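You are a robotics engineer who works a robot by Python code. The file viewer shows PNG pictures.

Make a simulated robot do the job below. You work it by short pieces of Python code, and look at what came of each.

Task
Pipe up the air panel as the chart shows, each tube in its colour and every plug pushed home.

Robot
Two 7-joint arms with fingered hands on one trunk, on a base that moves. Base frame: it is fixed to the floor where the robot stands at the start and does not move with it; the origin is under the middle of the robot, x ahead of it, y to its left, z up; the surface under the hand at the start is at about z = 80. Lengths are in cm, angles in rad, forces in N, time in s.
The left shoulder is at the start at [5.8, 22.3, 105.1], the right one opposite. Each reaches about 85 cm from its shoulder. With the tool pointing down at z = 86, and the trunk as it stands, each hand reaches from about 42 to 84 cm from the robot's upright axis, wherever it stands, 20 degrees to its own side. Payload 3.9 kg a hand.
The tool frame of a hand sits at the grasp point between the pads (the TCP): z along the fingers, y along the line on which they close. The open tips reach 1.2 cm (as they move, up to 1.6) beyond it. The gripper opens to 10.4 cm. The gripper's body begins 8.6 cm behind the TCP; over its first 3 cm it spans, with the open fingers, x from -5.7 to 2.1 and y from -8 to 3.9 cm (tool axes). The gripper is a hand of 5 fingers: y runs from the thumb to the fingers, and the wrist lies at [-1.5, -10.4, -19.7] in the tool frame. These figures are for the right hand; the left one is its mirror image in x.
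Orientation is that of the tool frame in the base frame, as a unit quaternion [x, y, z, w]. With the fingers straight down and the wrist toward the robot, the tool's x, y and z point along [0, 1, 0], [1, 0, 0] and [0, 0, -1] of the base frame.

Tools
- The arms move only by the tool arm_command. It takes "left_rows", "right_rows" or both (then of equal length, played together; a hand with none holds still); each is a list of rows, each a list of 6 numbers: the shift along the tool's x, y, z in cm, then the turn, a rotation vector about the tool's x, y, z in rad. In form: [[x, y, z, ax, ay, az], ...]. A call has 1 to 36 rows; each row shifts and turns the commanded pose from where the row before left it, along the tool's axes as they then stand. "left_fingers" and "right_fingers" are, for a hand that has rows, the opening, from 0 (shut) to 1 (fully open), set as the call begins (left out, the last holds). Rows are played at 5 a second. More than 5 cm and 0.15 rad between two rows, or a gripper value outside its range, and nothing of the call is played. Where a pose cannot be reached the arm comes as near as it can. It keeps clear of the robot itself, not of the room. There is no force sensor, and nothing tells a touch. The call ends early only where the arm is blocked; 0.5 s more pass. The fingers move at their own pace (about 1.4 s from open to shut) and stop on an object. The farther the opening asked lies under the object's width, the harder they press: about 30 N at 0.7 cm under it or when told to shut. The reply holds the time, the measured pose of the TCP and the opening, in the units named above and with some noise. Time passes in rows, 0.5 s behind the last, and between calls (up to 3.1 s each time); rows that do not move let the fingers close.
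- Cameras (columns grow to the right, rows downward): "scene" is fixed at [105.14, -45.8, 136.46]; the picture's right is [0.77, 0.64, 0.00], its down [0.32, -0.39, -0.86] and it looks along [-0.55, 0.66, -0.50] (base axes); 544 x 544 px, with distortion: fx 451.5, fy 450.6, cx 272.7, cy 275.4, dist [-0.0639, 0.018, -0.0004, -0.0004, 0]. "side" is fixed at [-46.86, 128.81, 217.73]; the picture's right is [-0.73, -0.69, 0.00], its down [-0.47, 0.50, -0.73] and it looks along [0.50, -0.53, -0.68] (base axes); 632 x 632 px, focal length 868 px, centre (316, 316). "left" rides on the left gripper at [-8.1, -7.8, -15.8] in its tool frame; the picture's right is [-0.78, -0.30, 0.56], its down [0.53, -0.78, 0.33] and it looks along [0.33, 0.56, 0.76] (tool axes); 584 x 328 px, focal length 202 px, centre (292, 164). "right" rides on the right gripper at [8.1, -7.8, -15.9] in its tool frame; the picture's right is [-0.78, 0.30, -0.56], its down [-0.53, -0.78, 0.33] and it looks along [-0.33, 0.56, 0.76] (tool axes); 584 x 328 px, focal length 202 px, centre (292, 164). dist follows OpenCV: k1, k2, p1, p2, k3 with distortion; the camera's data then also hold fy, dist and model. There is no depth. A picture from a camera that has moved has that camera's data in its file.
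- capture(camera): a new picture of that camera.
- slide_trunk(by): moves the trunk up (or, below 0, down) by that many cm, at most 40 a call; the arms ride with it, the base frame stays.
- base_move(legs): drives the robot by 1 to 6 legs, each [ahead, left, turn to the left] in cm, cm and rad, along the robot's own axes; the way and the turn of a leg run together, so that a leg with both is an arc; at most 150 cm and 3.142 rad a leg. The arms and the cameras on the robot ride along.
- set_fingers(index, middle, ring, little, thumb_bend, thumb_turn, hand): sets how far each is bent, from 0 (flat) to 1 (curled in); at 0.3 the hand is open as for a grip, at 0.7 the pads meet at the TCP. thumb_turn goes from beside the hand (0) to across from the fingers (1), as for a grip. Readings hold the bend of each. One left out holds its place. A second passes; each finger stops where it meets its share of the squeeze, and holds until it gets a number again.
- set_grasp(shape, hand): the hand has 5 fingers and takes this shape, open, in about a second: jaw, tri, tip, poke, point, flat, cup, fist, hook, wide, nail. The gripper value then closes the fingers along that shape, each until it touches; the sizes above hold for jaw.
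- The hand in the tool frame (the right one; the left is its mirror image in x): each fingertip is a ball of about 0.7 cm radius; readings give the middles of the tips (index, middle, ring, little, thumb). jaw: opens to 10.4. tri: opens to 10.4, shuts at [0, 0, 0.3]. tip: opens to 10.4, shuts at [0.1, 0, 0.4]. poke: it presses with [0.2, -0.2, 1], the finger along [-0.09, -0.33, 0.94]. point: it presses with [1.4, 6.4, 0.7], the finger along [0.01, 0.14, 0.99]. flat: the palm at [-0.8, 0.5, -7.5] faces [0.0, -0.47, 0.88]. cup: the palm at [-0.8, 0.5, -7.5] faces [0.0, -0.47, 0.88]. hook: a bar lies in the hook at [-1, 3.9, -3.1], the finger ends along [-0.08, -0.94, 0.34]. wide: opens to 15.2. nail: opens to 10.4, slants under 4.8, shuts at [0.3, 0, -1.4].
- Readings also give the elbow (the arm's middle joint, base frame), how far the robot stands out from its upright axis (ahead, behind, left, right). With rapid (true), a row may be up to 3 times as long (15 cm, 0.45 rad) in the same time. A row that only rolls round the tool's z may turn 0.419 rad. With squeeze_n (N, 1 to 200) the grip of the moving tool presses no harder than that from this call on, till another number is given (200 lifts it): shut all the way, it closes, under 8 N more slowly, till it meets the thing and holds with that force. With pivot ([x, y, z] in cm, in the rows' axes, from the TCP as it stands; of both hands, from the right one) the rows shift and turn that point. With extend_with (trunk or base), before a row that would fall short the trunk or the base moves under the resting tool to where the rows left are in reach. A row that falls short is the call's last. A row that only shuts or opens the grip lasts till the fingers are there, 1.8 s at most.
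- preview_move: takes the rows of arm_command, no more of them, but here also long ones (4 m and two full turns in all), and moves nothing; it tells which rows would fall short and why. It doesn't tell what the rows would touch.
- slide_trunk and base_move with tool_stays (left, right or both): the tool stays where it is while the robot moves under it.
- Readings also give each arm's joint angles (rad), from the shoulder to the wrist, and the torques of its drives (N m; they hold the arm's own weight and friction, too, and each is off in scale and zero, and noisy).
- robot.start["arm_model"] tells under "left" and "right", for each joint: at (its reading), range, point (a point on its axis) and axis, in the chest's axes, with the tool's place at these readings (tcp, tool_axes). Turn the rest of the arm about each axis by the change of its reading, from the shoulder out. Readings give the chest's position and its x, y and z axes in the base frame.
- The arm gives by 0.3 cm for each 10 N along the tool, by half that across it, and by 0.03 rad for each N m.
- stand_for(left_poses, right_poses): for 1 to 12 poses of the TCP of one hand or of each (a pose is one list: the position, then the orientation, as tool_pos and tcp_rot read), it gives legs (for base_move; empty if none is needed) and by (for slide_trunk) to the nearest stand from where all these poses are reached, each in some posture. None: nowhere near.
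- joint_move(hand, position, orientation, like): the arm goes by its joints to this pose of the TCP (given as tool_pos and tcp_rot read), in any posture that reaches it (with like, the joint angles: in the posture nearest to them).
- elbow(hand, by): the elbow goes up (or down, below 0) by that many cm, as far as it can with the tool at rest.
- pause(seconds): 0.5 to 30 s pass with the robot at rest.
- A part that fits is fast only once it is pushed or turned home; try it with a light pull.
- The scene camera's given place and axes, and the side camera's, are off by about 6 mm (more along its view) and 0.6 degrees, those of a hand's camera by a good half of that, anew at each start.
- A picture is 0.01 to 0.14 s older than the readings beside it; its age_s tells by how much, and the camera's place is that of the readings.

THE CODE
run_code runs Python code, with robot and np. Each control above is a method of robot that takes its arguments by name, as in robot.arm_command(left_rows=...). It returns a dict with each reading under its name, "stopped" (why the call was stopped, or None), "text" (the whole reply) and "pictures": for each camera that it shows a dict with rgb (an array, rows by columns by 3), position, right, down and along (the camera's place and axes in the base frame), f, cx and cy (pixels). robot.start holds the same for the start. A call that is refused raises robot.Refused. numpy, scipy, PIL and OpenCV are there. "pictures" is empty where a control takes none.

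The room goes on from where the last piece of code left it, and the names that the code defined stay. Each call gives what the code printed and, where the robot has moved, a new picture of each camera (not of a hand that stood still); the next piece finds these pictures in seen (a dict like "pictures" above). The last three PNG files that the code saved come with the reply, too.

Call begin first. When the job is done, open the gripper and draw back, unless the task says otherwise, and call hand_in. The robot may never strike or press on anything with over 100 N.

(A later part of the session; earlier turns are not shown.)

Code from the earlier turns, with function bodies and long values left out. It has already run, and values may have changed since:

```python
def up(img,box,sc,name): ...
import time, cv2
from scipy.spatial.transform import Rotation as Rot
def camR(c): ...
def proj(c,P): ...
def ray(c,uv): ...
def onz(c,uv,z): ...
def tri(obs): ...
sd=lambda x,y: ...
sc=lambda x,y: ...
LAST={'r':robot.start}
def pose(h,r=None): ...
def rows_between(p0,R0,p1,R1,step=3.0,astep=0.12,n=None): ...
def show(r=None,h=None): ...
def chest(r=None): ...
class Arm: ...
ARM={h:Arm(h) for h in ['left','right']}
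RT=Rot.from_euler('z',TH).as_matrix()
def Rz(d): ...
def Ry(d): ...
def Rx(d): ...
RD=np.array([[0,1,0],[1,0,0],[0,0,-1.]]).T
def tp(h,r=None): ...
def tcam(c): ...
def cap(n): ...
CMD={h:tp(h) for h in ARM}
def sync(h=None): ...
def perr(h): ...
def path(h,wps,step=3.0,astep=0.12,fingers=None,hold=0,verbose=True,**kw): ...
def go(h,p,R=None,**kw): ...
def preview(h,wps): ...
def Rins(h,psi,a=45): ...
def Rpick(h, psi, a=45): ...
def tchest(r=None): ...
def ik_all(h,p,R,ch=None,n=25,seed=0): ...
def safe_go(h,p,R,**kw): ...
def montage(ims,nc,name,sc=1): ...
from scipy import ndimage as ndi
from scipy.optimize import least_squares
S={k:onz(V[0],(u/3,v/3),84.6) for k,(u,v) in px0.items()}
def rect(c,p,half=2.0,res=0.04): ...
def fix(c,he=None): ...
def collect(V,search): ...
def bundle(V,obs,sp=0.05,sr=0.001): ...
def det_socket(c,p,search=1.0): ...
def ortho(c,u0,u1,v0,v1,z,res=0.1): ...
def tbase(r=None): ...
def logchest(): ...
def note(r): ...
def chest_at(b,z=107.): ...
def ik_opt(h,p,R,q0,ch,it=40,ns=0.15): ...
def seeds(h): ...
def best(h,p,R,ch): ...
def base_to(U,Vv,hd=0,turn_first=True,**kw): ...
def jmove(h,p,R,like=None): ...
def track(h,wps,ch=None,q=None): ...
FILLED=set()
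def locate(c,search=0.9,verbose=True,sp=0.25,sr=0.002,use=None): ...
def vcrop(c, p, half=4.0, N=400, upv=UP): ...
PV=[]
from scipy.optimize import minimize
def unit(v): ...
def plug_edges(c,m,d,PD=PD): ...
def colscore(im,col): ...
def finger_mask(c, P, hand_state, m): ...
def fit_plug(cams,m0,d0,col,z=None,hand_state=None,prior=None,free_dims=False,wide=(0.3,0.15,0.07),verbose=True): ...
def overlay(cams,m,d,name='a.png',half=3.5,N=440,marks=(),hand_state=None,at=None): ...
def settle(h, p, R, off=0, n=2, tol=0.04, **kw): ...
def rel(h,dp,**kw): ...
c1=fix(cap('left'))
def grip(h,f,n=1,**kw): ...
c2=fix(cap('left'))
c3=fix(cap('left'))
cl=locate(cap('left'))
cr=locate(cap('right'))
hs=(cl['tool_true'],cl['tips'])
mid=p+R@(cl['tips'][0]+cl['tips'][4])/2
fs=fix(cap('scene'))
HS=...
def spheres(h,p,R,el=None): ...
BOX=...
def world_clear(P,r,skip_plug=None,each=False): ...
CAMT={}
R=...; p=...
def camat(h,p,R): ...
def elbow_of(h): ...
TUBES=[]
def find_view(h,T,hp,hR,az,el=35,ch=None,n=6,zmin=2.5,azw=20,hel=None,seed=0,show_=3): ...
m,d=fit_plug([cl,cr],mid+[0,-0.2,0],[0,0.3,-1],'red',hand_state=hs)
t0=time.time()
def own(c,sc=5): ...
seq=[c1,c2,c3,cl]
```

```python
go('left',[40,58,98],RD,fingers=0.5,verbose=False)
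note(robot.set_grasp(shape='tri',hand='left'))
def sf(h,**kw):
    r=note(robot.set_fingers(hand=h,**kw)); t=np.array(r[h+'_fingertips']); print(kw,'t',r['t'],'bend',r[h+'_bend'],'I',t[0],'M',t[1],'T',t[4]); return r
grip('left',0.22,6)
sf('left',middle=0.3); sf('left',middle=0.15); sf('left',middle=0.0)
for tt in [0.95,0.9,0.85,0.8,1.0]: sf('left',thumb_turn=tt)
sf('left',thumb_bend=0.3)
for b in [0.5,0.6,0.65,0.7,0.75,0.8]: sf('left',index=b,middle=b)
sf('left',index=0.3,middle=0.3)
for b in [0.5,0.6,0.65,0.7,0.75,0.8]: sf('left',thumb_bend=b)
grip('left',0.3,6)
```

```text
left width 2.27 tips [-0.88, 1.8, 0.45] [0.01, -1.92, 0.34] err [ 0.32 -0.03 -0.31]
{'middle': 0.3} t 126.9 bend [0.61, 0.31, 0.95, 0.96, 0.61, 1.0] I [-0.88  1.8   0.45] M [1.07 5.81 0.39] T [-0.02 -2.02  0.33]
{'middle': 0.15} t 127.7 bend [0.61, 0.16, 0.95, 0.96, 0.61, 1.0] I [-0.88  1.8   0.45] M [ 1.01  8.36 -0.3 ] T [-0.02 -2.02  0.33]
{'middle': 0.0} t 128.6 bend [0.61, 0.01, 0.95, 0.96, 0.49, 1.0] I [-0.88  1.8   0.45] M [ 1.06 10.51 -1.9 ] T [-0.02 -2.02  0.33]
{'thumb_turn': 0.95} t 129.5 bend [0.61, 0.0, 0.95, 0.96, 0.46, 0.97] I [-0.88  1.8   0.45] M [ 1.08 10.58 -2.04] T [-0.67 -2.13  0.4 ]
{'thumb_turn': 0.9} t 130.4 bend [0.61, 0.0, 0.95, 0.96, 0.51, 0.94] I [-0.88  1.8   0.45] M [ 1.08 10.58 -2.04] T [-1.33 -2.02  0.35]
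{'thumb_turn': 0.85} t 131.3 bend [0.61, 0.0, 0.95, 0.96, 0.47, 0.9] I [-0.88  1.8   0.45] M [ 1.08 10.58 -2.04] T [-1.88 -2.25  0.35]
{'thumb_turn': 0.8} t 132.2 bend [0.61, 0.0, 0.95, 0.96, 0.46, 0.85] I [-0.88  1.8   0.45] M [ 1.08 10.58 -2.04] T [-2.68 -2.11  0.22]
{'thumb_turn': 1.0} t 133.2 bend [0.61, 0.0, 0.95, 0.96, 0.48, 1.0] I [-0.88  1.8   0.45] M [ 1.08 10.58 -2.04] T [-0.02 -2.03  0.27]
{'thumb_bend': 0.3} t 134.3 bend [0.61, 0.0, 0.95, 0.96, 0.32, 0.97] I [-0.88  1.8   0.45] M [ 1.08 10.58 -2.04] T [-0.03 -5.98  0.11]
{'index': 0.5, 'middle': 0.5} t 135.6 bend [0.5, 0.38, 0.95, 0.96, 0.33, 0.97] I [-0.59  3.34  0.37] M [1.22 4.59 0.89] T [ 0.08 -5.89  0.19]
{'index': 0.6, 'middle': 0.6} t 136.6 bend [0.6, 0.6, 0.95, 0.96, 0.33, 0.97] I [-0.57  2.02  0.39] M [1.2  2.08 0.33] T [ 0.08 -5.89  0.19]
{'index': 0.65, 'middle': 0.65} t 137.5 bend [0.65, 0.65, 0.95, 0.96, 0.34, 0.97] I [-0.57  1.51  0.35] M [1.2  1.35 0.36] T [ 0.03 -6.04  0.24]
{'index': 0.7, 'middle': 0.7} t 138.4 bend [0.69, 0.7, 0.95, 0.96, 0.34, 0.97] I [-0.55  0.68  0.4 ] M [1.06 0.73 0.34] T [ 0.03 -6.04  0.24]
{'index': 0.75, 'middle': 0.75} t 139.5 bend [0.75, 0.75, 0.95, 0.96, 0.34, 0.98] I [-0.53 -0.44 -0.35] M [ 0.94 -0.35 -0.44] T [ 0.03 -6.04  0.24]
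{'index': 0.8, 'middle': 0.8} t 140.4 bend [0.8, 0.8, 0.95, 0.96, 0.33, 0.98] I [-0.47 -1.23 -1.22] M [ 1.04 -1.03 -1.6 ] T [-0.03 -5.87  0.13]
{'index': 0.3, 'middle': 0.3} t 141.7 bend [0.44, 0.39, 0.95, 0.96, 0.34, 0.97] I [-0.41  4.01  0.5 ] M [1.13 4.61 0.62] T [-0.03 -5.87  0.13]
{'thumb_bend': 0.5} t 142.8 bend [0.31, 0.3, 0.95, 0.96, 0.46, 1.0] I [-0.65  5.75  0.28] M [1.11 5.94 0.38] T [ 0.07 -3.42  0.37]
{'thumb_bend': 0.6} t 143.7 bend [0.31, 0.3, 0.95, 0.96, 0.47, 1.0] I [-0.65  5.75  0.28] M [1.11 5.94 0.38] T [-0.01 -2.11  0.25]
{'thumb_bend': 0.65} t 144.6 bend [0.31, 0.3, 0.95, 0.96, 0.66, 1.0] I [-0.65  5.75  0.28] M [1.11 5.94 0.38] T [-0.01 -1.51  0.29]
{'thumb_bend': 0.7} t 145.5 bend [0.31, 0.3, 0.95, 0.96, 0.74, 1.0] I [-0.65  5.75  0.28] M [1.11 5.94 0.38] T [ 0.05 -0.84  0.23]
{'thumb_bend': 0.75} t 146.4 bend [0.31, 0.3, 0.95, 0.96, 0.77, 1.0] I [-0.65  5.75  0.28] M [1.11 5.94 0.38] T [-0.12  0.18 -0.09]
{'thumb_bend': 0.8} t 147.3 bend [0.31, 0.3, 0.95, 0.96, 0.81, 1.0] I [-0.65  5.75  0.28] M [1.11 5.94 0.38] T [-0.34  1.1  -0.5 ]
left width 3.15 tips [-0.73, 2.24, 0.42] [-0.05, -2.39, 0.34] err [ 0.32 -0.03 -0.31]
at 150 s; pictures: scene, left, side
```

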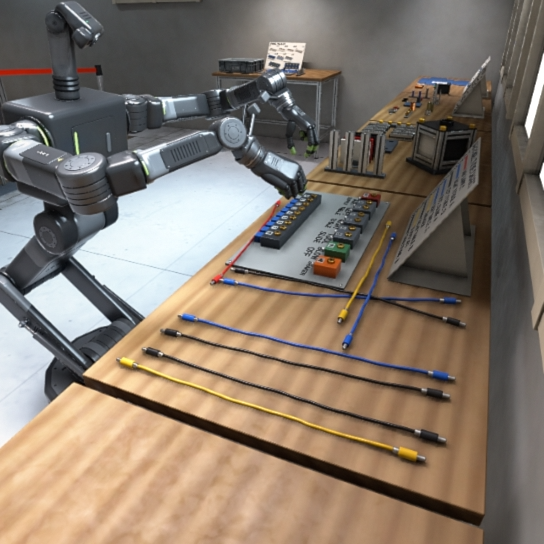

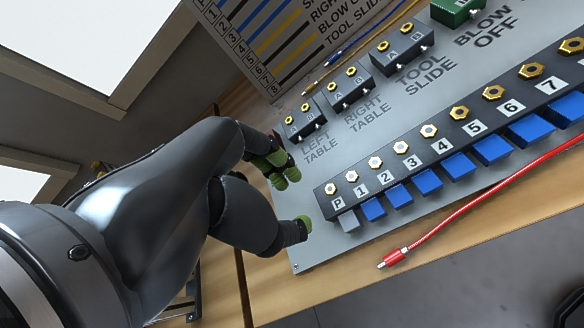

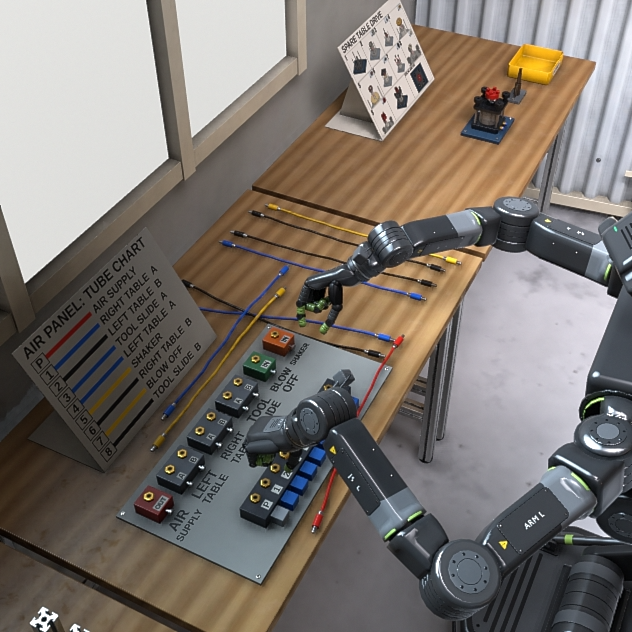

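```python
def Pins(h,psi,a): return Rins(h,psi+180,-a)      # index side down; psi = way the fingers point
def Ppick(h,psi,a): return Rins(h,psi,90-a)        # psi = way the plug's tip points
def sil(X,Y,v,m,d,s0,s1,r):
    # signed distance (cm) to the outline of a cylinder, in the crop's plane
    q=m-v['position']; L=q@v['along']; k=v['L']/L; w=q/np.linalg.norm(q)
    c2=np.array([q@v['right'],q@v['down']])*k; dp=d-(d@w)*w; sn=np.linalg.norm(dp); cs=abs(d@w)
    e=unit([dp@v['right'],dp@v['down']]); al=((X-c2[0])*e[0]+(Y-c2[1])*e[1])/k; ac=(-(X-c2[0])*e[1]+(Y-c2[1])*e[0])/k
    per=1/(1+np.clip(al/max(sn,0.3),s0,s1)*(d@w)/L); al=al/per; ac=ac/per
    ex=np.maximum(np.maximum(s0*sn-al,al-s1*sn),0); b=max(r*cs,0.05)
    f=np.sqrt((ac/r)**2+(ex/b)**2)+1e-9; g=np.sqrt((ac/r**2)**2+(ex/b**2)**2)+1e-9
    sd_=(f-1)*f/g
    ins=np.minimum(al-s0*sn,s1*sn-al); cap_=b*np.sqrt(np.clip(1-(ac/r)**2,0,1))
    return np.where(ex>0,sd_,np.maximum(np.abs(ac)-r,-(ins+cap_)*0.9)),al,ac,sn,d@w
def fit2(cams,m0,d0,col,z=None,hand_state=None,prior=None,verbose=True,sm=1.0,sd_=0.5,half=3.6,masks=None):
    m0=np.array(m0,float); d0=unit(d0); e1=unit(np.cross(d0,[0,0,1.]) if abs(d0[2])<0.9 else np.cross(d0,[1.,0,0])); e2=np.cross(d0,e1)
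    N=120; g=(np.arange(N)+0.5-N/2)/(N/2)*half; X,Y=np.meshgrid(g,g); vs=[]
    for i,c in enumerate(cams):
        v=vcrop(c,m0,half,N); v['L']=np.linalg.norm(m0-c['position']); im=v['rgb'].astype(np.float32); v['C']=colscore(im,col)
        R_,G_,B_=im[...,0],im[...,1],im[...,2]; green=(G_>R_*1.04+2)&(G_>B_*1.35+4)
        occ=ndi.binary_dilation(green,iterations=2)
        if hand_state is not None:
            PP=m0+X.reshape(-1,1)*v['right']+Y.reshape(-1,1)*v['down']; occ|=finger_mask(v,PP,hand_state,m0).reshape(N,N)&((v['C']<0.5)|(col=='black'))
        if masks and masks[i]:
            for poly in masks[i]:
                mk=np.zeros((N,N),np.uint8); cv2.fillPoly(mk,[np.int32(np.array(poly)*N)],1); occ|=mk>0
        v['ok']=~occ&(im.sum(-1)>0); vs.append(v)
    def unpack(x):
        m=m0+x[:3]; d=unit(d0+e1*x[3]+e2*x[4])
        if z is not None: m[2]=z; d[2]=0; d=unit(d)
        return m,d
    x=np.zeros(5)
    for soft in [0.3,0.12,0.05,0.05]:
        m,d=unpack(x); W=[];Cs=[]
        for v in vs:
            s1,al,ac,sn,cs=sil(X,Y,v,m,d,-1.3,1.3,0.7); tube=(al<-2.1*sn+0.35*abs(cs))&(np.abs(ac)<0.45+0.3*(-al-2*sn))
            W.append((v['ok']&(s1<0.25+soft*3)&~(tube&((s1>0)|(cs>0))))*min(1,v['pxcm']/10))
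            ok=v['ok'].astype(np.float32); sg=max(soft*1.2,0.02)/(g[1]-g[0]); Cs.append(cv2.GaussianBlur(v['C']*ok,(0,0),sg)/(cv2.GaussianBlur(ok,(0,0),sg)+1e-3))
        def res(x):
            m,d=unpack(x); out=[]
            for v,w,C in zip(vs,W,Cs):
                I=w>0; xx,yy=X[I],Y[I]; s1,_,_,_,cs=sil(xx,yy,v,m,d,-1.3,1.3,0.7)
                s2=sil(xx,yy,v,m,d,-2.2,-1.3,0.4)[0] if cs>0 else sil(xx,yy,v,m,d,1.3,2.4,0.36)[0]
                M=1/(1+np.exp(np.clip(s1/soft,-30,30)))/(1+np.exp(np.clip(-s2/soft,-30,30))); out.append((M-C[I])*w[I]*0.6)
            out.append(x/np.r_[[sm]*3,[sd_]*2])
            if prior: out.append(prior(m,d))
            return np.concatenate(out)
        so=least_squares(res,x,diff_step=None,max_nfev=25,x_scale=0.1); x=so.x
    m,d=unpack(x)
    if verbose: print('plug m',m,'d',d.round(3).tolist(),'az',round(float(np.degrees(np.arctan2(d[1],d[0]))),1),'rms',round(float(np.sqrt(np.mean(so.fun**2))/0.6),3))
    return m,d
m,d=fit2(PV,[34.15,53.9,81],[0.1,1,0],'red')
m,d=fit2([cl,cr],mid,[0,0.3,-1],'red',hand_state=hs); print(cl['tips'],cl['tool_true'][1].T@(m-cl['tool_true'][0]),cl['tool_true'][1].T@d); overlay([cl,cr],m,d,hand_state=hs)
go('left',[36,62,104],RD,verbose=False)
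note(robot.set_grasp(shape='tri',hand='right'))
W=[([48,0,100],RD),([44,-16,92],Rins('right',135,0)),([41,-11,86],Ppick('right',180,90)),([41,-11,81],Ppick('right',180,65)),([41,-11,90],Pins('right',0,65))]
track('right',W); print(preview('right',W)['text'])
```

```text
plug m [34.1  53.86 80.7 ] d [0.012, 1.0, -0.019] az 89.3 rms 0.21
plug m [36.88 54.35 89.56] d [-0.297, -0.247, -0.922] az -140.3 rms 0.331
[[-0.09  0.85  0.38]
 [ 0.81 -0.21 -5.85]
 [ 2.53 -0.38 -6.42]
 [ 3.72 -0.51 -6.99]
 [-0.17 -1.3   0.24]] [-0.23 -0.28  0.7 ] [ 0.48 -0.3   0.83]
   [ 48.   0. 100.] margin 0.77 min 0.77 [ 1.98  0.66 -1.68  1.51 -1.84  1.24 -2.24] elbow [ 16.06 -22.64 116.63]
   [ 44. -16.  92.] margin -0.69 min -0.69 [ 1.44  0.97 -1.06  1.3  -1.47  1.26 -3.  ] elbow [  9.48 -30.25 105.15]
   [ 41. -11.  86.] margin -1.59 min -1.59 [ 1.39  0.6  -0.88  0.8  -1.46  1.69 -3.  ] elbow [ 17.1  -21.35 102.01]
   [ 41. -11.  81.] margin -1.55 min -1.55 [ 1.48  0.35 -1.    0.24 -1.43  1.9  -3.  ] elbow [ 19.97 -15.98 102.44]
   [ 41. -11.  90.] margin -1.72 min -1.72 [ 1.12  1.33 -1.1   1.94 -1.46  0.3  -3.  ] elbow [ -1.44 -35.46 104.76]
right hand would fall short: row 2, 3, 4, 5 (row 2: joint 7 at its end (1 is at the shoulder); short by 7.6 cm and 0.332 rad; another posture of the arm reaches the last pose; with extend_with the robot looks for a place from which the rows are in reach)
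right fingertips at the last pose, as now bent (base frame): [[40.6, 6.8, 89.1], [41.5, 6.9, 90.6], [38.8, -0.6, 94.6], [38.8, -0.7, 95.9], [44.2, -4.5, 89.9]]
at 152 s; pictures: scene, right, left, side, a.png
```

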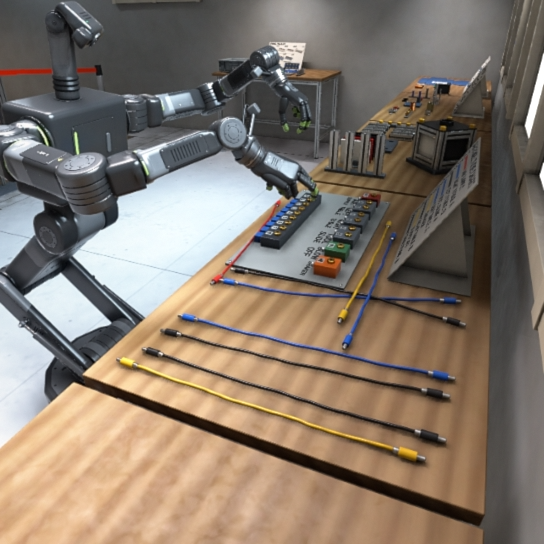

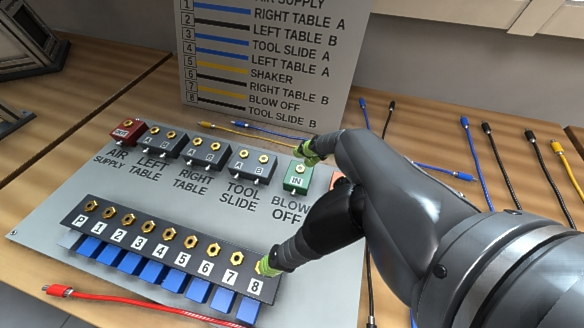

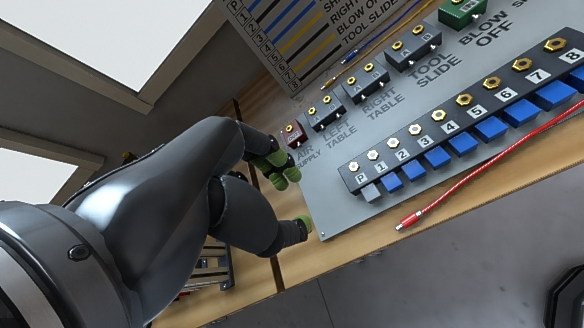

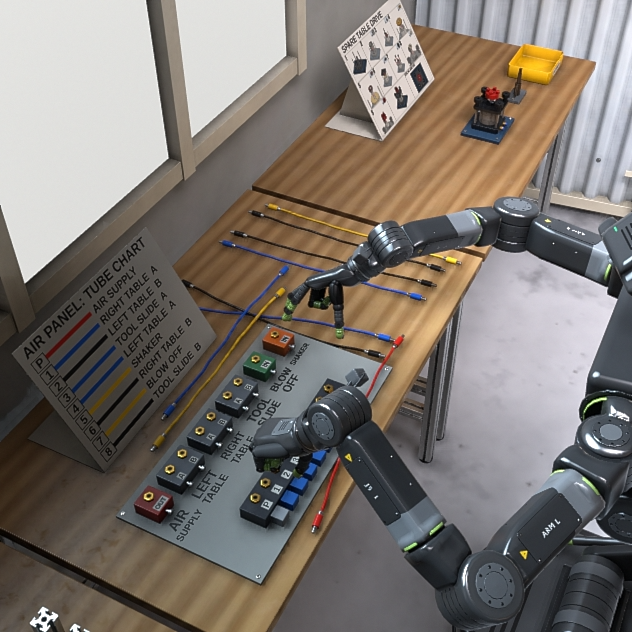

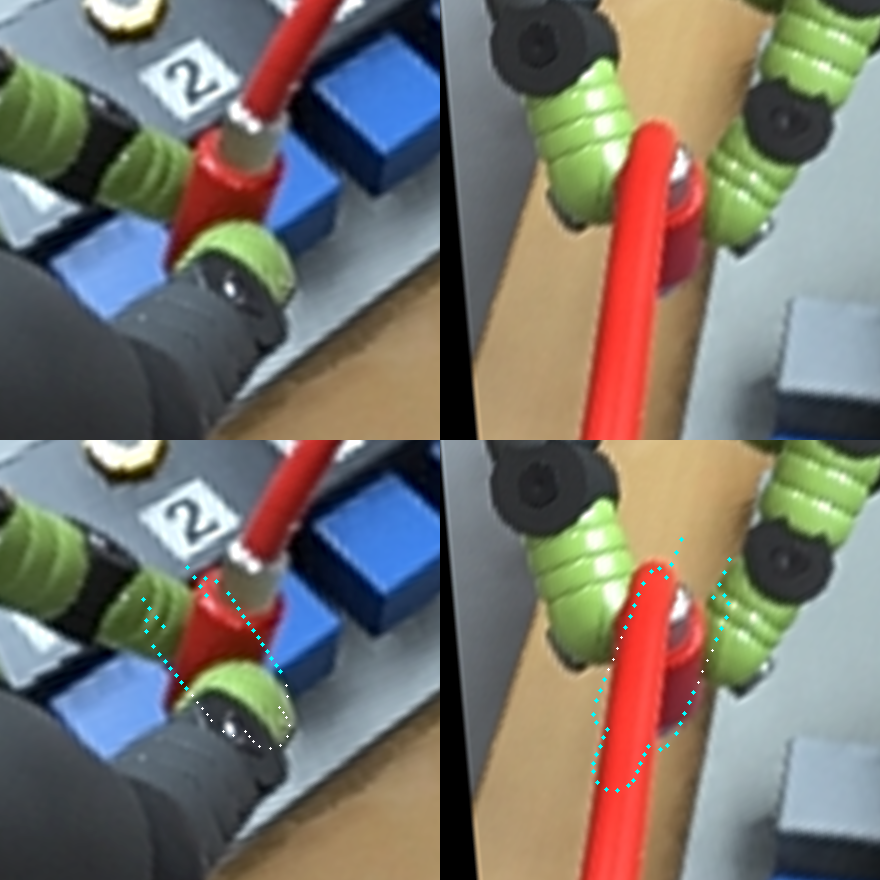

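```python
go('right',[46,-5,108],RD,fingers=0.3,verbose=False)
q,mg,el=ik_opt('right',[42,-12,106],Ppick('right',150,90),[1.9,0.9,-1.6,1.6,1.4,-1.2,0.0],tchest()); print(q,mg,el)
jmove('right',[42,-12,106],Ppick('right',150,90),like=q)
W=[([44,-16,90],Ppick('right',180,90)),([41,-11,86],Ppick('right',180,90)),([41,-11,81],Ppick('right',180,65)),([41,-11,90],Pins('right',0,65))]
track('right',W); print(preview('right',W)['text'])
```

```text
[ 1.94  0.91 -1.43  1.22  2.01 -1.44 -0.67] 0.5647532297735609 [ 10.78 -28.82 114.63]
right at [ 42.1  -11.93 106.02] err [0.1  0.07 0.02] [-0.02  0.26 -0.05] q [ 1.9   0.92 -1.35  1.23  1.97 -1.48 -0.65]
   [ 44. -16.  90.] margin 0.42 min 0.42 [ 1.67  0.76 -1.47  0.79  2.15 -1.59 -1.52] elbow [ 15.25 -25.3  108.48]
   [ 41. -11.  86.] margin 0.61 min 0.61 [ 1.56  0.86 -1.45  1.14  2.11 -1.4  -1.36] elbow [ 12.86 -27.71 106.26]
   [ 41. -11.  81.] margin -0.05 min -0.05 [ 1.49  0.41 -1.39  0.29  2.04 -1.87 -1.5 ] elbow [ 21.72 -11.41 103.75]
   [ 41. -11.  90.] margin 0.57 min 0.53 [ 1.1   1.36 -1.2   1.94  1.93 -0.23 -1.87] elbow [ -2.42 -35.87 104.67]
right hand would fall short: row 3 (row 3: the arm is stretched; short by 0.5 cm and 0.035 rad; another posture of the arm reaches the last pose; with extend_with the robot looks for a place from which the rows are in reach)
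right fingertips at the last pose, as now bent (base frame): [[41.8, 3.2, 89.0], [42.5, 3.4, 90.6], [38.9, -0.8, 94.6], [38.7, -0.9, 95.9], [43.4, -1.1, 89.9]]
at 161 s; pictures: scene, right, side
```

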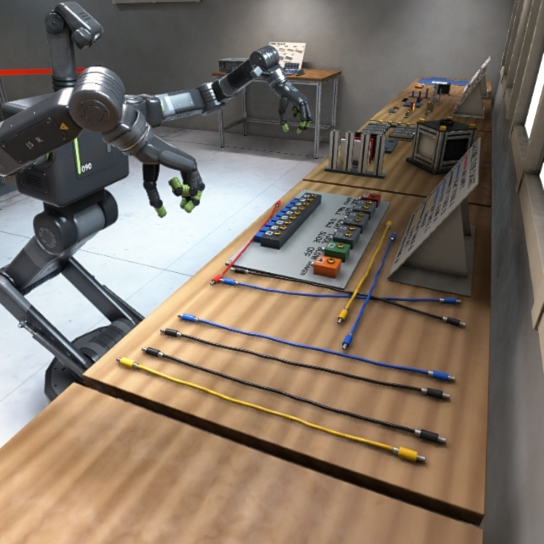

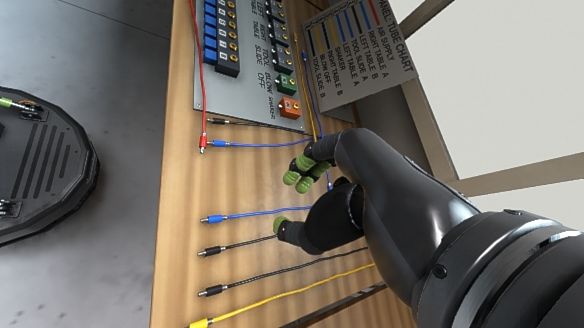

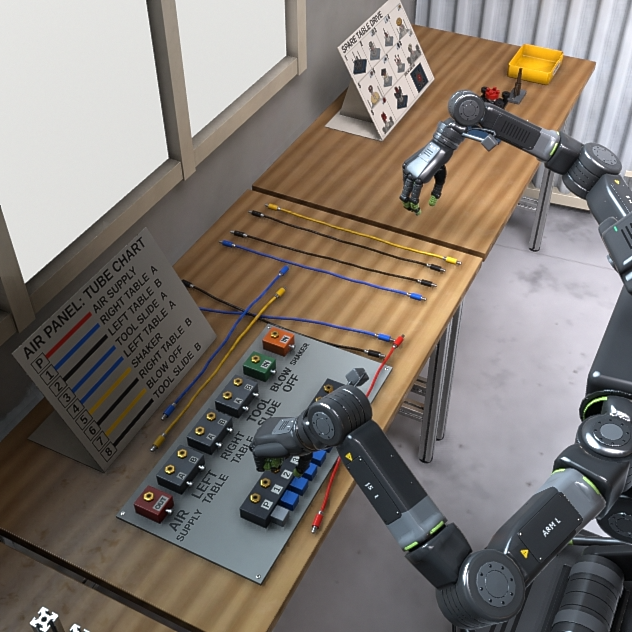

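```python
base_to(-5,16)
def rollR(h,R,d,deg):
    # roll about the plug axis d so that the thumb side goes down
    y=R[:,1]; sg=np.sign(np.cross(d,y)[2]); return Rot.from_rotvec(np.array(d)*np.radians(deg)*sg).as_matrix()@R
PV=[]
for p,R in [([46,-9,89],Ppick('right',180,90)),([41.5,-11,85],Ppick('right',180,65))]:
    go('right',p,R,hold=1,fingers=0.3); PV.append(locate(cap('right')))
m,d=fit2(PV,[41.3,-10.5,80.7],[-1,0,0],'blue'); m,d=fit2(PV,m,d,'blue'); m,d=fit2(PV,m,d,'blue',z=80.7); overlay(PV,m,d)
```

```text
base [-5.16 16.12] -0.3
right at [46.07 -8.92 88.94] err [ 0.07  0.08 -0.06] [-0.11  0.02 -0.18] w 3.12 q [ 1.54  0.94 -1.35  1.43  2.05 -1.36 -1.13]
right locate n 4 rms 0.06 true-read at tcp [-0.18  0.1  -0.03] rot [ 0.05  0.1  -0.01]
right at [ 41.7  -10.99  85.03] err [0.2  0.01 0.03] [ 0.11 -0.03  0.08] w 3.12 q [ 1.49  0.84 -1.44  1.17  2.21 -1.65 -1.1 ]
right locate n 4 rms 0.03 true-read at tcp [-0.22  0.07  0.27] rot [-0.02 -0.13  0.12]
plug m [ 41.32 -10.45  80.37] d [-0.997, -0.049, 0.067] az -177.2 rms 0.112
plug m [ 41.32 -10.45  80.36] d [-0.996, -0.048, 0.074] az -177.3 rms 0.11
plug m [ 41.29 -10.55  80.7 ] d [-0.999, -0.032, 0.0] az -178.2 rms 0.109
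at 166 s; pictures: scene, right, left, side, a.png
```

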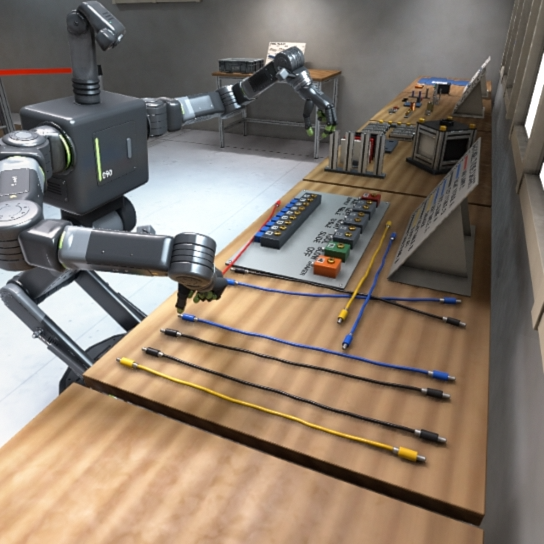

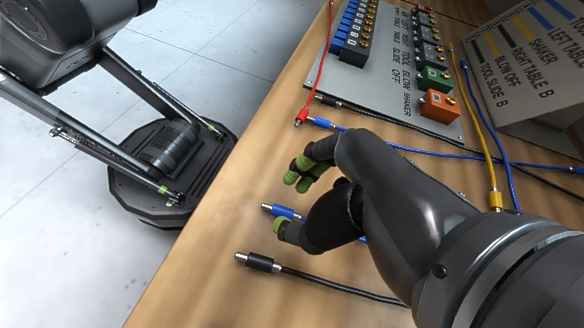

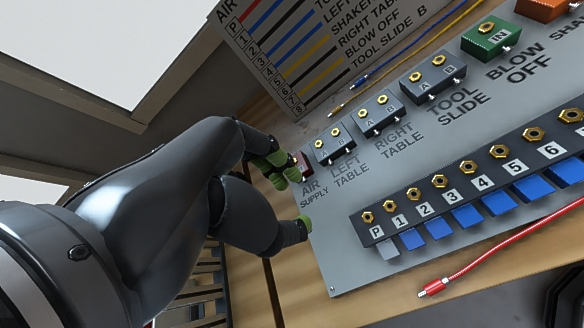

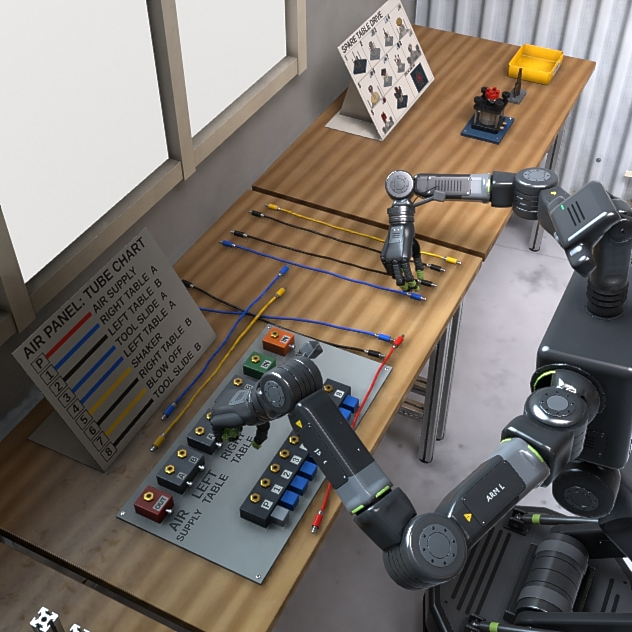

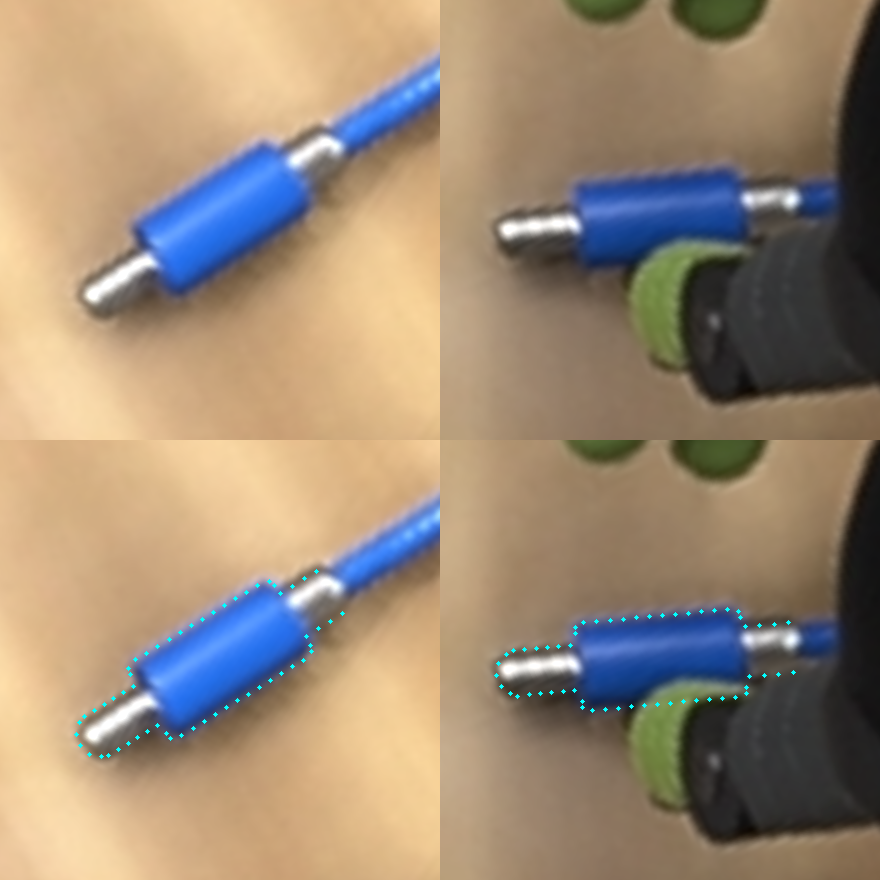

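```python
def jac(h):
    cp,cR=tchest(); pp,RR,pts,axs=ARM[h].fk(np.array(LAST['r'][h+'_joint angles']),True)
    return np.cross(axs,pp-pts)@cR.T/100
def tq(h): return np.array(LAST['r'][h+'_joint torques'])
h='right'; az=np.degrees(np.arctan2(d[1],d[0]))
Rg=rollR(h,Ppick(h,az,65),d,8)
grip(h,0.23,3)
tips=np.array(LAST['r'][h+'_fingertips']); G=((tips[0]+tips[1])/2+tips[4])/2
print(G,[(Rg@(t-G))[2].round(2) for t in tips[[0,1,4]]])
low=min((Rg@(t-G))[2] for t in tips[[1,4]])
tgt=m-Rg@G+[0,0,-low]; off=np.array([-0.2,0.08,0.1])
go(h,tgt+[0,0,1.0]-off,Rg); settle(h,tgt+[0,0,1.0],Rg,off=off)
for i in range(7):
    rel(h,[0,0,-0.2],verbose=False); print('cmd',(CMD[h][0]+off-tgt),'meas',tp(h)[0]+off-tgt,tq(h),LAST['r'][h+'_fingertips'][1],LAST['r'][h+'_fingertips'][4])
    if i>=5 and perr(h)[0][2]>0.3: break
```

```text
right width 2.29 tips [0.94, 1.71, 0.37] [-0.06, -1.94, 0.32] err [0.21 0.02 0.07]
[-0.03 -0.06  0.34] [np.float64(0.63), np.float64(-0.12), np.float64(-0.25)]
right at [ 41.85 -10.59  82.07] err [ 0.25  0.02 -0.11] [-0.18  0.01  0.26] w 2.26 q [ 1.4   0.8  -1.4   1.05  2.27 -1.67 -1.26]
right settled err [-0.21  0.16 -0.01]
cmd [-0.32  0.13  0.81] meas [-0.09  0.1   0.79] [15.14  1.97  6.11  0.33  0.82 -0.12 -0.06] [-0.94, 1.91, 0.36] [-0.06, -1.94, 0.32]
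cmd [-0.32  0.13  0.61] meas [-0.06  0.26  0.42] [15.54  2.21  6.07  0.52  0.9  -0.19 -0.02] [-0.94, 1.91, 0.36] [-0.06, -1.94, 0.32]
cmd [-0.32  0.13  0.41] meas [-0.12  0.13  0.38] [14.74  1.94  5.67  0.37  0.7  -0.21 -0.07] [-0.94, 1.91, 0.36] [-0.06, -1.94, 0.32]
cmd [-0.32  0.13  0.21] meas [-0.1   0.12  0.34] [12.61  2.59  4.71  0.95  0.34  0.08 -0.17] [-0.94, 1.91, 0.36] [0.11, -1.88, 0.31]
cmd [-0.32  0.13  0.01] meas [-0.04  0.11  0.31] [12.22  1.53  4.33  0.41  0.16  0.21 -0.26] [-0.94, 1.91, 0.36] [0.11, -1.88, 0.31]
right at [ 41.68 -10.55  81.51] err [ 0.39 -0.06  0.51] [-0.19 -0.34 -0.06] w 2.43 q [ 1.38  0.79 -1.4   1.04  2.26 -1.66 -1.27]
cmd [-0.32  0.13 -0.19] meas [0.07 0.06 0.33] [11.33  0.83  2.98  0.45 -0.27  0.57 -0.35] [-0.94, 1.91, 0.36] [0.22, -1.94, 0.32]
at 172 s; pictures: scene, right, side
```

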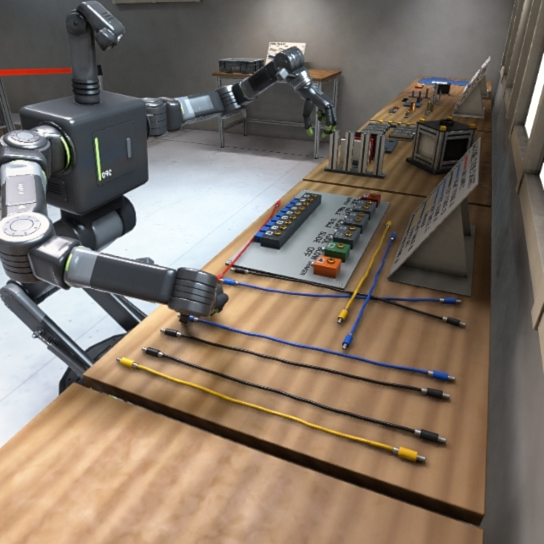

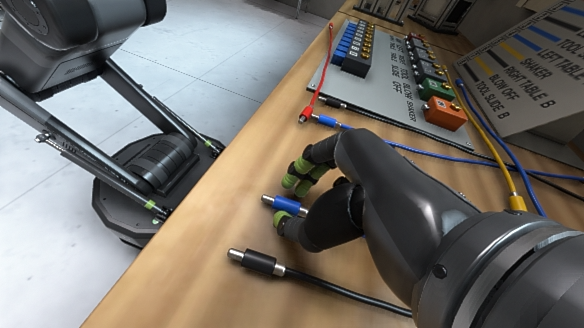

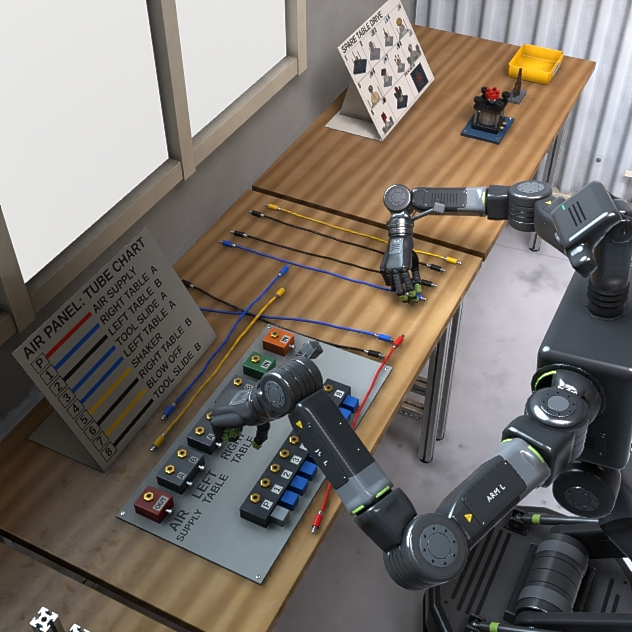

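```python
rel(h,[0,0,1.0],verbose=False)
Rg=rollR(h,Ppick(h,az,65),d,1)
def touch_down(h,zmax,step=0.15,thr=1.5,verbose=True):
    # step down until the wrist torques show about thr N from below
    t0=tq(h); Jz=jac(h)[:,2]; w=np.array([0.1,0.1,0.2,0.3,1,1,1]); tot=0
    while tot<zmax:
        rel(h,[0,0,-step],verbose=False); tot+=step
        F=-((tq(h)-t0)*w)@(Jz*w)/((Jz*w)@(Jz*w))
        if verbose: print('  z',round(tp(h)[0][2],2),'cmd',round(CMD[h][0][2],2),'F',round(F,1))
        if F>thr: return True
    return False
tgt=m-Rg@G
go(h,tgt+[0,0,1.1]-off+(CMD[h][0]-tp(h)[0]),Rg); settle(h,tgt+[0,0,1.1],Rg,off=off); rel(h,[0,0,-0.3],verbose=False)
touch_down(h,1.0); print(tp(h)[0]+off-tgt)
def st(h):
    r=LAST['r']; t=np.array(r[h+'_fingertips']); print('t',r['t'],'w',r[h+'_width'],'I',t[0],'M',t[1],'T',t[4])
seq=[fix(cap(h))]
grip(h,0.0,2,squeeze_n=20); st(h); seq.append(fix(cap(h)))
rel(h,[0,0,2],step=0.8,verbose=False); st(h); seq.append(fix(cap(h)))
for i in range(3):
    note(robot.pause(seconds=5)); st(h); seq.append(fix(cap(h)))
montage([own(c,5) for c in seq],3,'a.png')
```

```text
right at [ 41.53 -10.56  82.11] err [ 0.16 -0.   -0.09] [-0.15 -0.45  0.2 ] w 2.31 q [ 1.44  0.81 -1.45  1.13  2.19 -1.62 -1.17]
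right settled err [-0.09 -0.01  0.02]
  z 81.63 cmd 81.72 F 0.1
  z 81.6 cmd 81.57 F 2.4
[-0.15  0.01  0.68]
right width 0.54 tips [0.8, 0.76, 0.49] [-0.01, -0.98, 0.25] err [0.05 0.03 0.09]
t 177.7 w 0.54 I [0.8  0.76 0.49] M [-0.88  1.16  0.37] T [-0.01 -0.98  0.25]
t 178.9 w 0.01 I [0.88 0.55 0.39] M [-0.91  0.7   0.39] T [-0.01 -0.53  0.32]
t 183.9 w 0.01 I [0.68 0.48 0.4 ] M [-0.9   0.36  0.27] T [-0.03  0.    0.17]
t 188.9 w 0.01 I [0.68 0.48 0.4 ] M [-0.9   0.36  0.27] T [-0.03  0.    0.17]
t 193.9 w 0.01 I [0.68 0.48 0.4 ] M [-0.9   0.36  0.27] T [-0.03  0.    0.17]
at 194 s; pictures: scene, right, side, a.png
```

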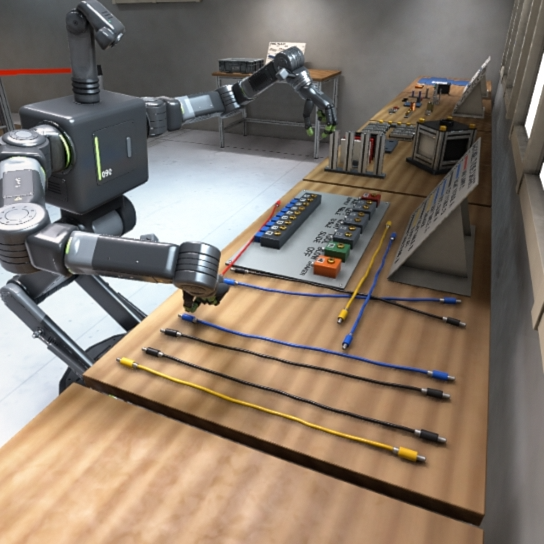

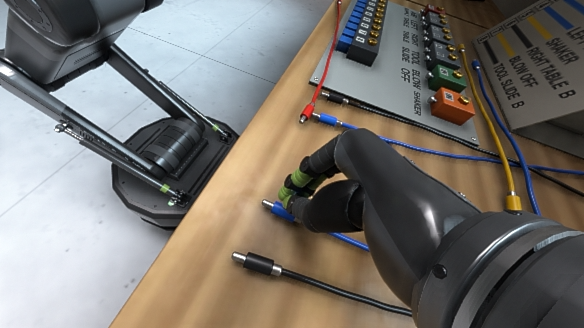

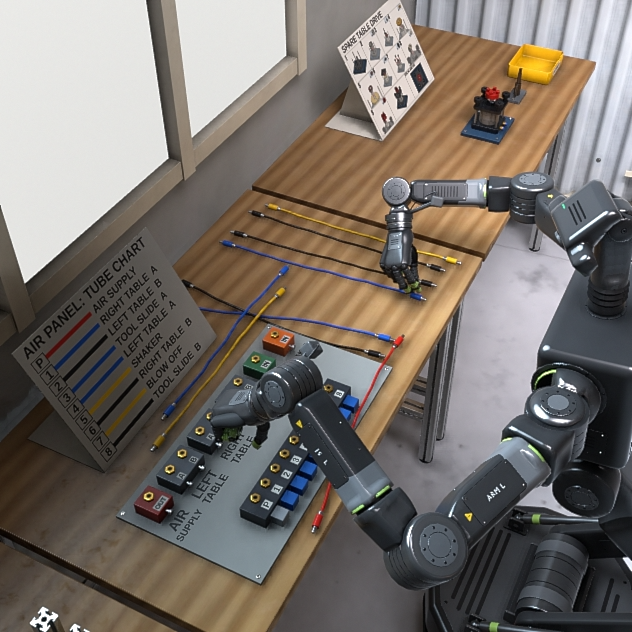

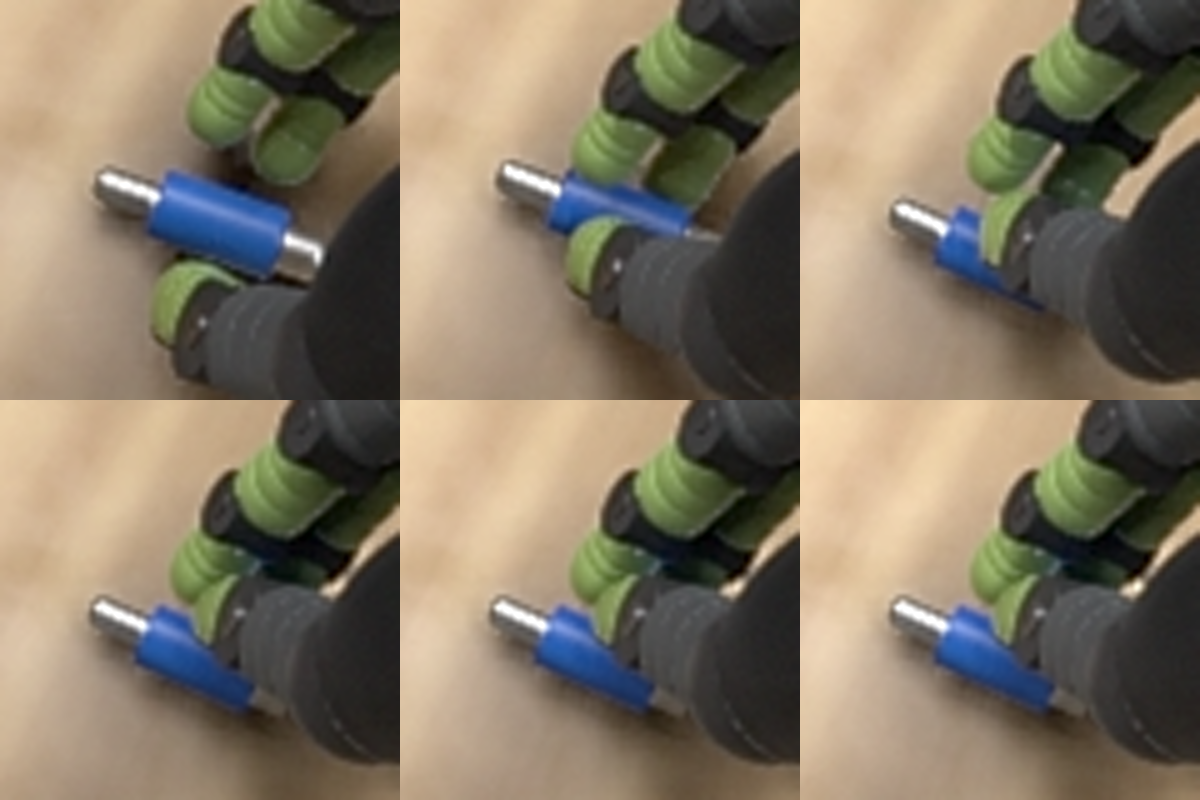

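```python
grip(h,0.3,4,squeeze_n=10)
go(h,[46,-9,88],Ppick('right',180,85),hold=1,verbose=False); PV=[locate(cap(h))]
m,d=fit2(PV,m,d,'blue',z=80.7); m,d=fit2(PV,m,d,'blue',z=80.7); az=np.degrees(np.arctan2(d[1],d[0]))
sf(h,index=0.59,thumb_bend=0.59,thumb_turn=0.955,middle=0.0); sf(h,middle=0.0); r=sf(h,middle=0.0)
Rg=Ppick(h,az,55); tips=np.array(r[h+'_fingertips']); G=(tips[0]+tips[4])/2
print([(Rg@(t-G))[2].round(2) for t in tips])
off=PV[0]['off']; tgt=m+d*0.5-Rg@G
go(h,tgt+[0,0,3]-off,Rg); settle(h,tgt+[0,0,3],Rg,off=off,n=1); rel(h,[0,0,-2]); settle(h,tgt+[0,0,1],Rg,off=off,n=1); st(h)
rel(h,[0,0,-0.3],verbose=False); touch_down(h,1.0); print(tp(h)[0]+off-tgt); st(h)
seq=[fix(cap(h))]
montage([own(c,6) for c in seq],1,'a.png')
```

```text
right width 3.22 tips [0.9, 2.28, 0.34] [0.0, -2.35, 0.3] err [ 0.26 -0.04 -0.03]
right locate n 4 rms 0.05 true-read at tcp [-0.19  0.01  0.06] rot [ 0.12  0.26 -0.17]
plug m [ 41.21 -10.65  80.7 ] d [-0.999, 0.036, 0.0] az 177.9 rms 0.095
plug m [ 41.23 -10.65  80.7 ] d [-0.999, 0.033, 0.0] az 178.1 rms 0.093
{'index': 0.59, 'thumb_bend': 0.59, 'thumb_turn': 0.955, 'middle': 0.0} t 197.9 bend [0.59, 0.4, 0.95, 0.96, 0.58, 0.98] I [0.58 2.05 0.49] M [-1.    4.55  0.58] T [ 0.58 -2.29  0.32]
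{'middle': 0.0} t 199.3 bend [0.59, 0.2, 0.95, 0.96, 0.53, 0.97] I [0.58 2.05 0.49] M [-1.09  7.57 -0.21] T [ 0.58 -2.29  0.32]
{'middle': 0.0} t 200.6 bend [0.59, 0.11, 0.95, 0.96, 0.51, 0.97] I [0.58 2.05 0.49] M [-1.03  9.1  -1.01] T [ 0.58 -2.29  0.32]
[np.float64(-0.07), np.float64(0.24), np.float64(3.06), np.float64(2.99), np.float64(0.07)]
right at [ 41.64 -10.53  83.59] err [ 0.01  0.02 -0.05] [-0.23 -0.36  0.28] w 2.91 q [ 1.46  0.72 -1.47  0.96  2.25 -1.76 -1.08]
right settled err [-0.   -0.01 -0.05]
right at [ 41.66 -10.39  81.58] err [ 0.04  0.18 -0.11] [ 0.1  -0.33 -0.19] w 2.93 q [ 1.42  0.71 -1.47  0.92  2.24 -1.74 -1.11]
right settled err [-0.01 -0.31 -0.01]
t 204.4 w 2.93 I [0.58 2.05 0.49] M [-1.08 10.61 -1.99] T [ 0.58 -2.29  0.32]
  z 81.14 cmd 81.29 F -0.1
  z 80.96 cmd 81.14 F 0.2
  z 80.8 cmd 80.99 F 0.4
  z 80.76 cmd 80.84 F 2.6
[ 0.25 -0.09  0.12]
t 207.5 w 2.83 I [0.64 2.15 0.41] M [-1.08 10.61 -1.99] T [ 0.68 -2.28  0.36]
at 207 s; pictures: scene, right, side, a.png
```

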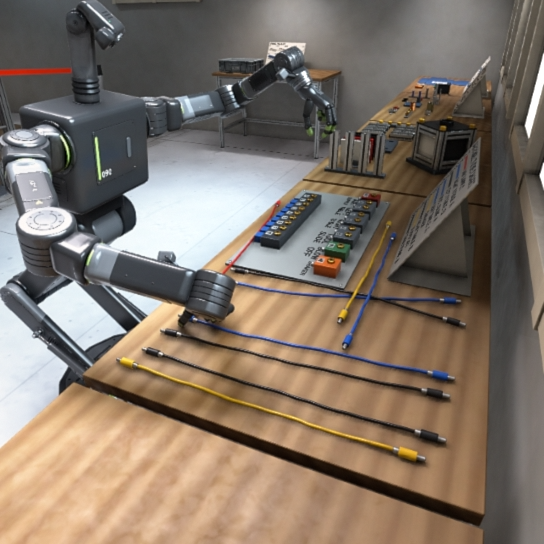

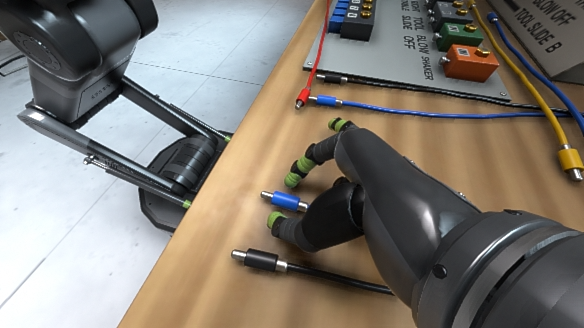

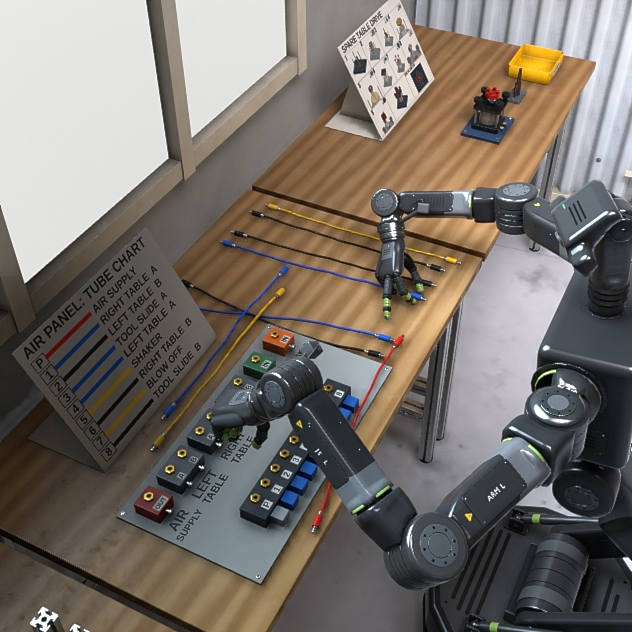

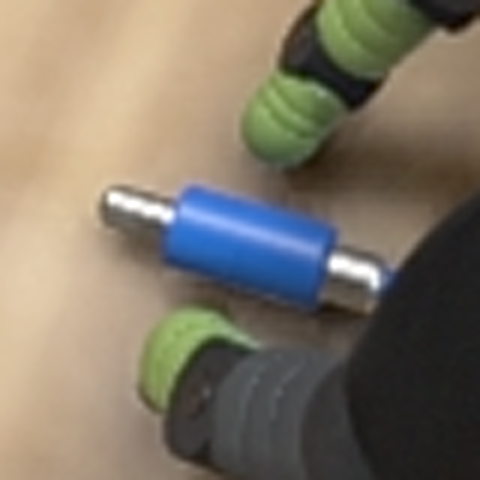

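```python
rel(h,[-0.3,0,0.3],verbose=False); rel(h,[0,0,-0.27],verbose=False); print(tp(h)[0]+off-tgt)
seq=[fix(cap(h))]
sf(h,index=0.73,thumb_bend=0.73); st(h); seq.append(fix(cap(h)))
rel(h,[0,0,2.5],step=0.8,verbose=False); st(h); seq.append(fix(cap(h)))
for i in range(4):
    r=sf(h,middle=0.72)
    if r[h+'_bend'][1]>0.62: break
seq.append(fix(cap(h)))
sf(h,thumb_turn=1.0); seq.append(fix(cap(h)))
note(robot.pause(seconds=5)); st(h); seq.append(fix(cap(h)))
montage([own(c,5) for c in seq],3,'a.png')
```

```text
[-0.06 -0.24  0.25]
{'index': 0.73, 'thumb_bend': 0.73} t 210.0 bend [0.62, 0.0, 0.95, 0.96, 0.49, 0.98] I [0.72 1.82 0.38] M [-1.08 10.61 -1.99] T [ 0.63 -1.59  0.34]
t 210.0 w 1.87 I [0.72 1.82 0.38] M [-1.08 10.61 -1.99] T [ 0.63 -1.59  0.34]
t 211.3 w 1.64 I [0.72 1.82 0.38] M [-1.08 10.61 -1.99] T [ 0.51 -1.29  0.27]
{'middle': 0.72} t 212.5 bend [0.62, 0.14, 0.95, 0.96, 0.48, 0.98] I [0.72 1.82 0.38] M [-1.48  8.61 -0.31] T [ 0.51 -1.29  0.27]
{'middle': 0.72} t 213.9 bend [0.62, 0.31, 0.95, 0.96, 0.66, 0.99] I [0.72 1.82 0.38] M [-1.42  5.6   0.79] T [ 0.51 -1.29  0.27]
{'middle': 0.72} t 215.2 bend [0.62, 0.51, 0.95, 0.96, 0.65, 0.99] I [0.72 1.82 0.38] M [-1.19  2.93  0.62] T [ 0.51 -1.29  0.27]
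{'middle': 0.72} t 216.6 bend [0.62, 0.7, 0.95, 0.96, 0.64, 0.99] I [0.72 1.82 0.38] M [-1.16  0.85  0.2 ] T [ 0.51 -1.29  0.27]
{'thumb_turn': 1.0} t 217.5 bend [0.62, 0.72, 0.95, 0.96, 0.66, 1.0] I [0.72 1.82 0.38] M [-1.07  0.33  0.08] T [-0.08 -1.2   0.27]
t 222.5 w 1.65 I [0.72 1.82 0.38] M [-1.07  0.33  0.08] T [-0.08 -1.2   0.27]
at 223 s; pictures: scene, right, side, a.png
```

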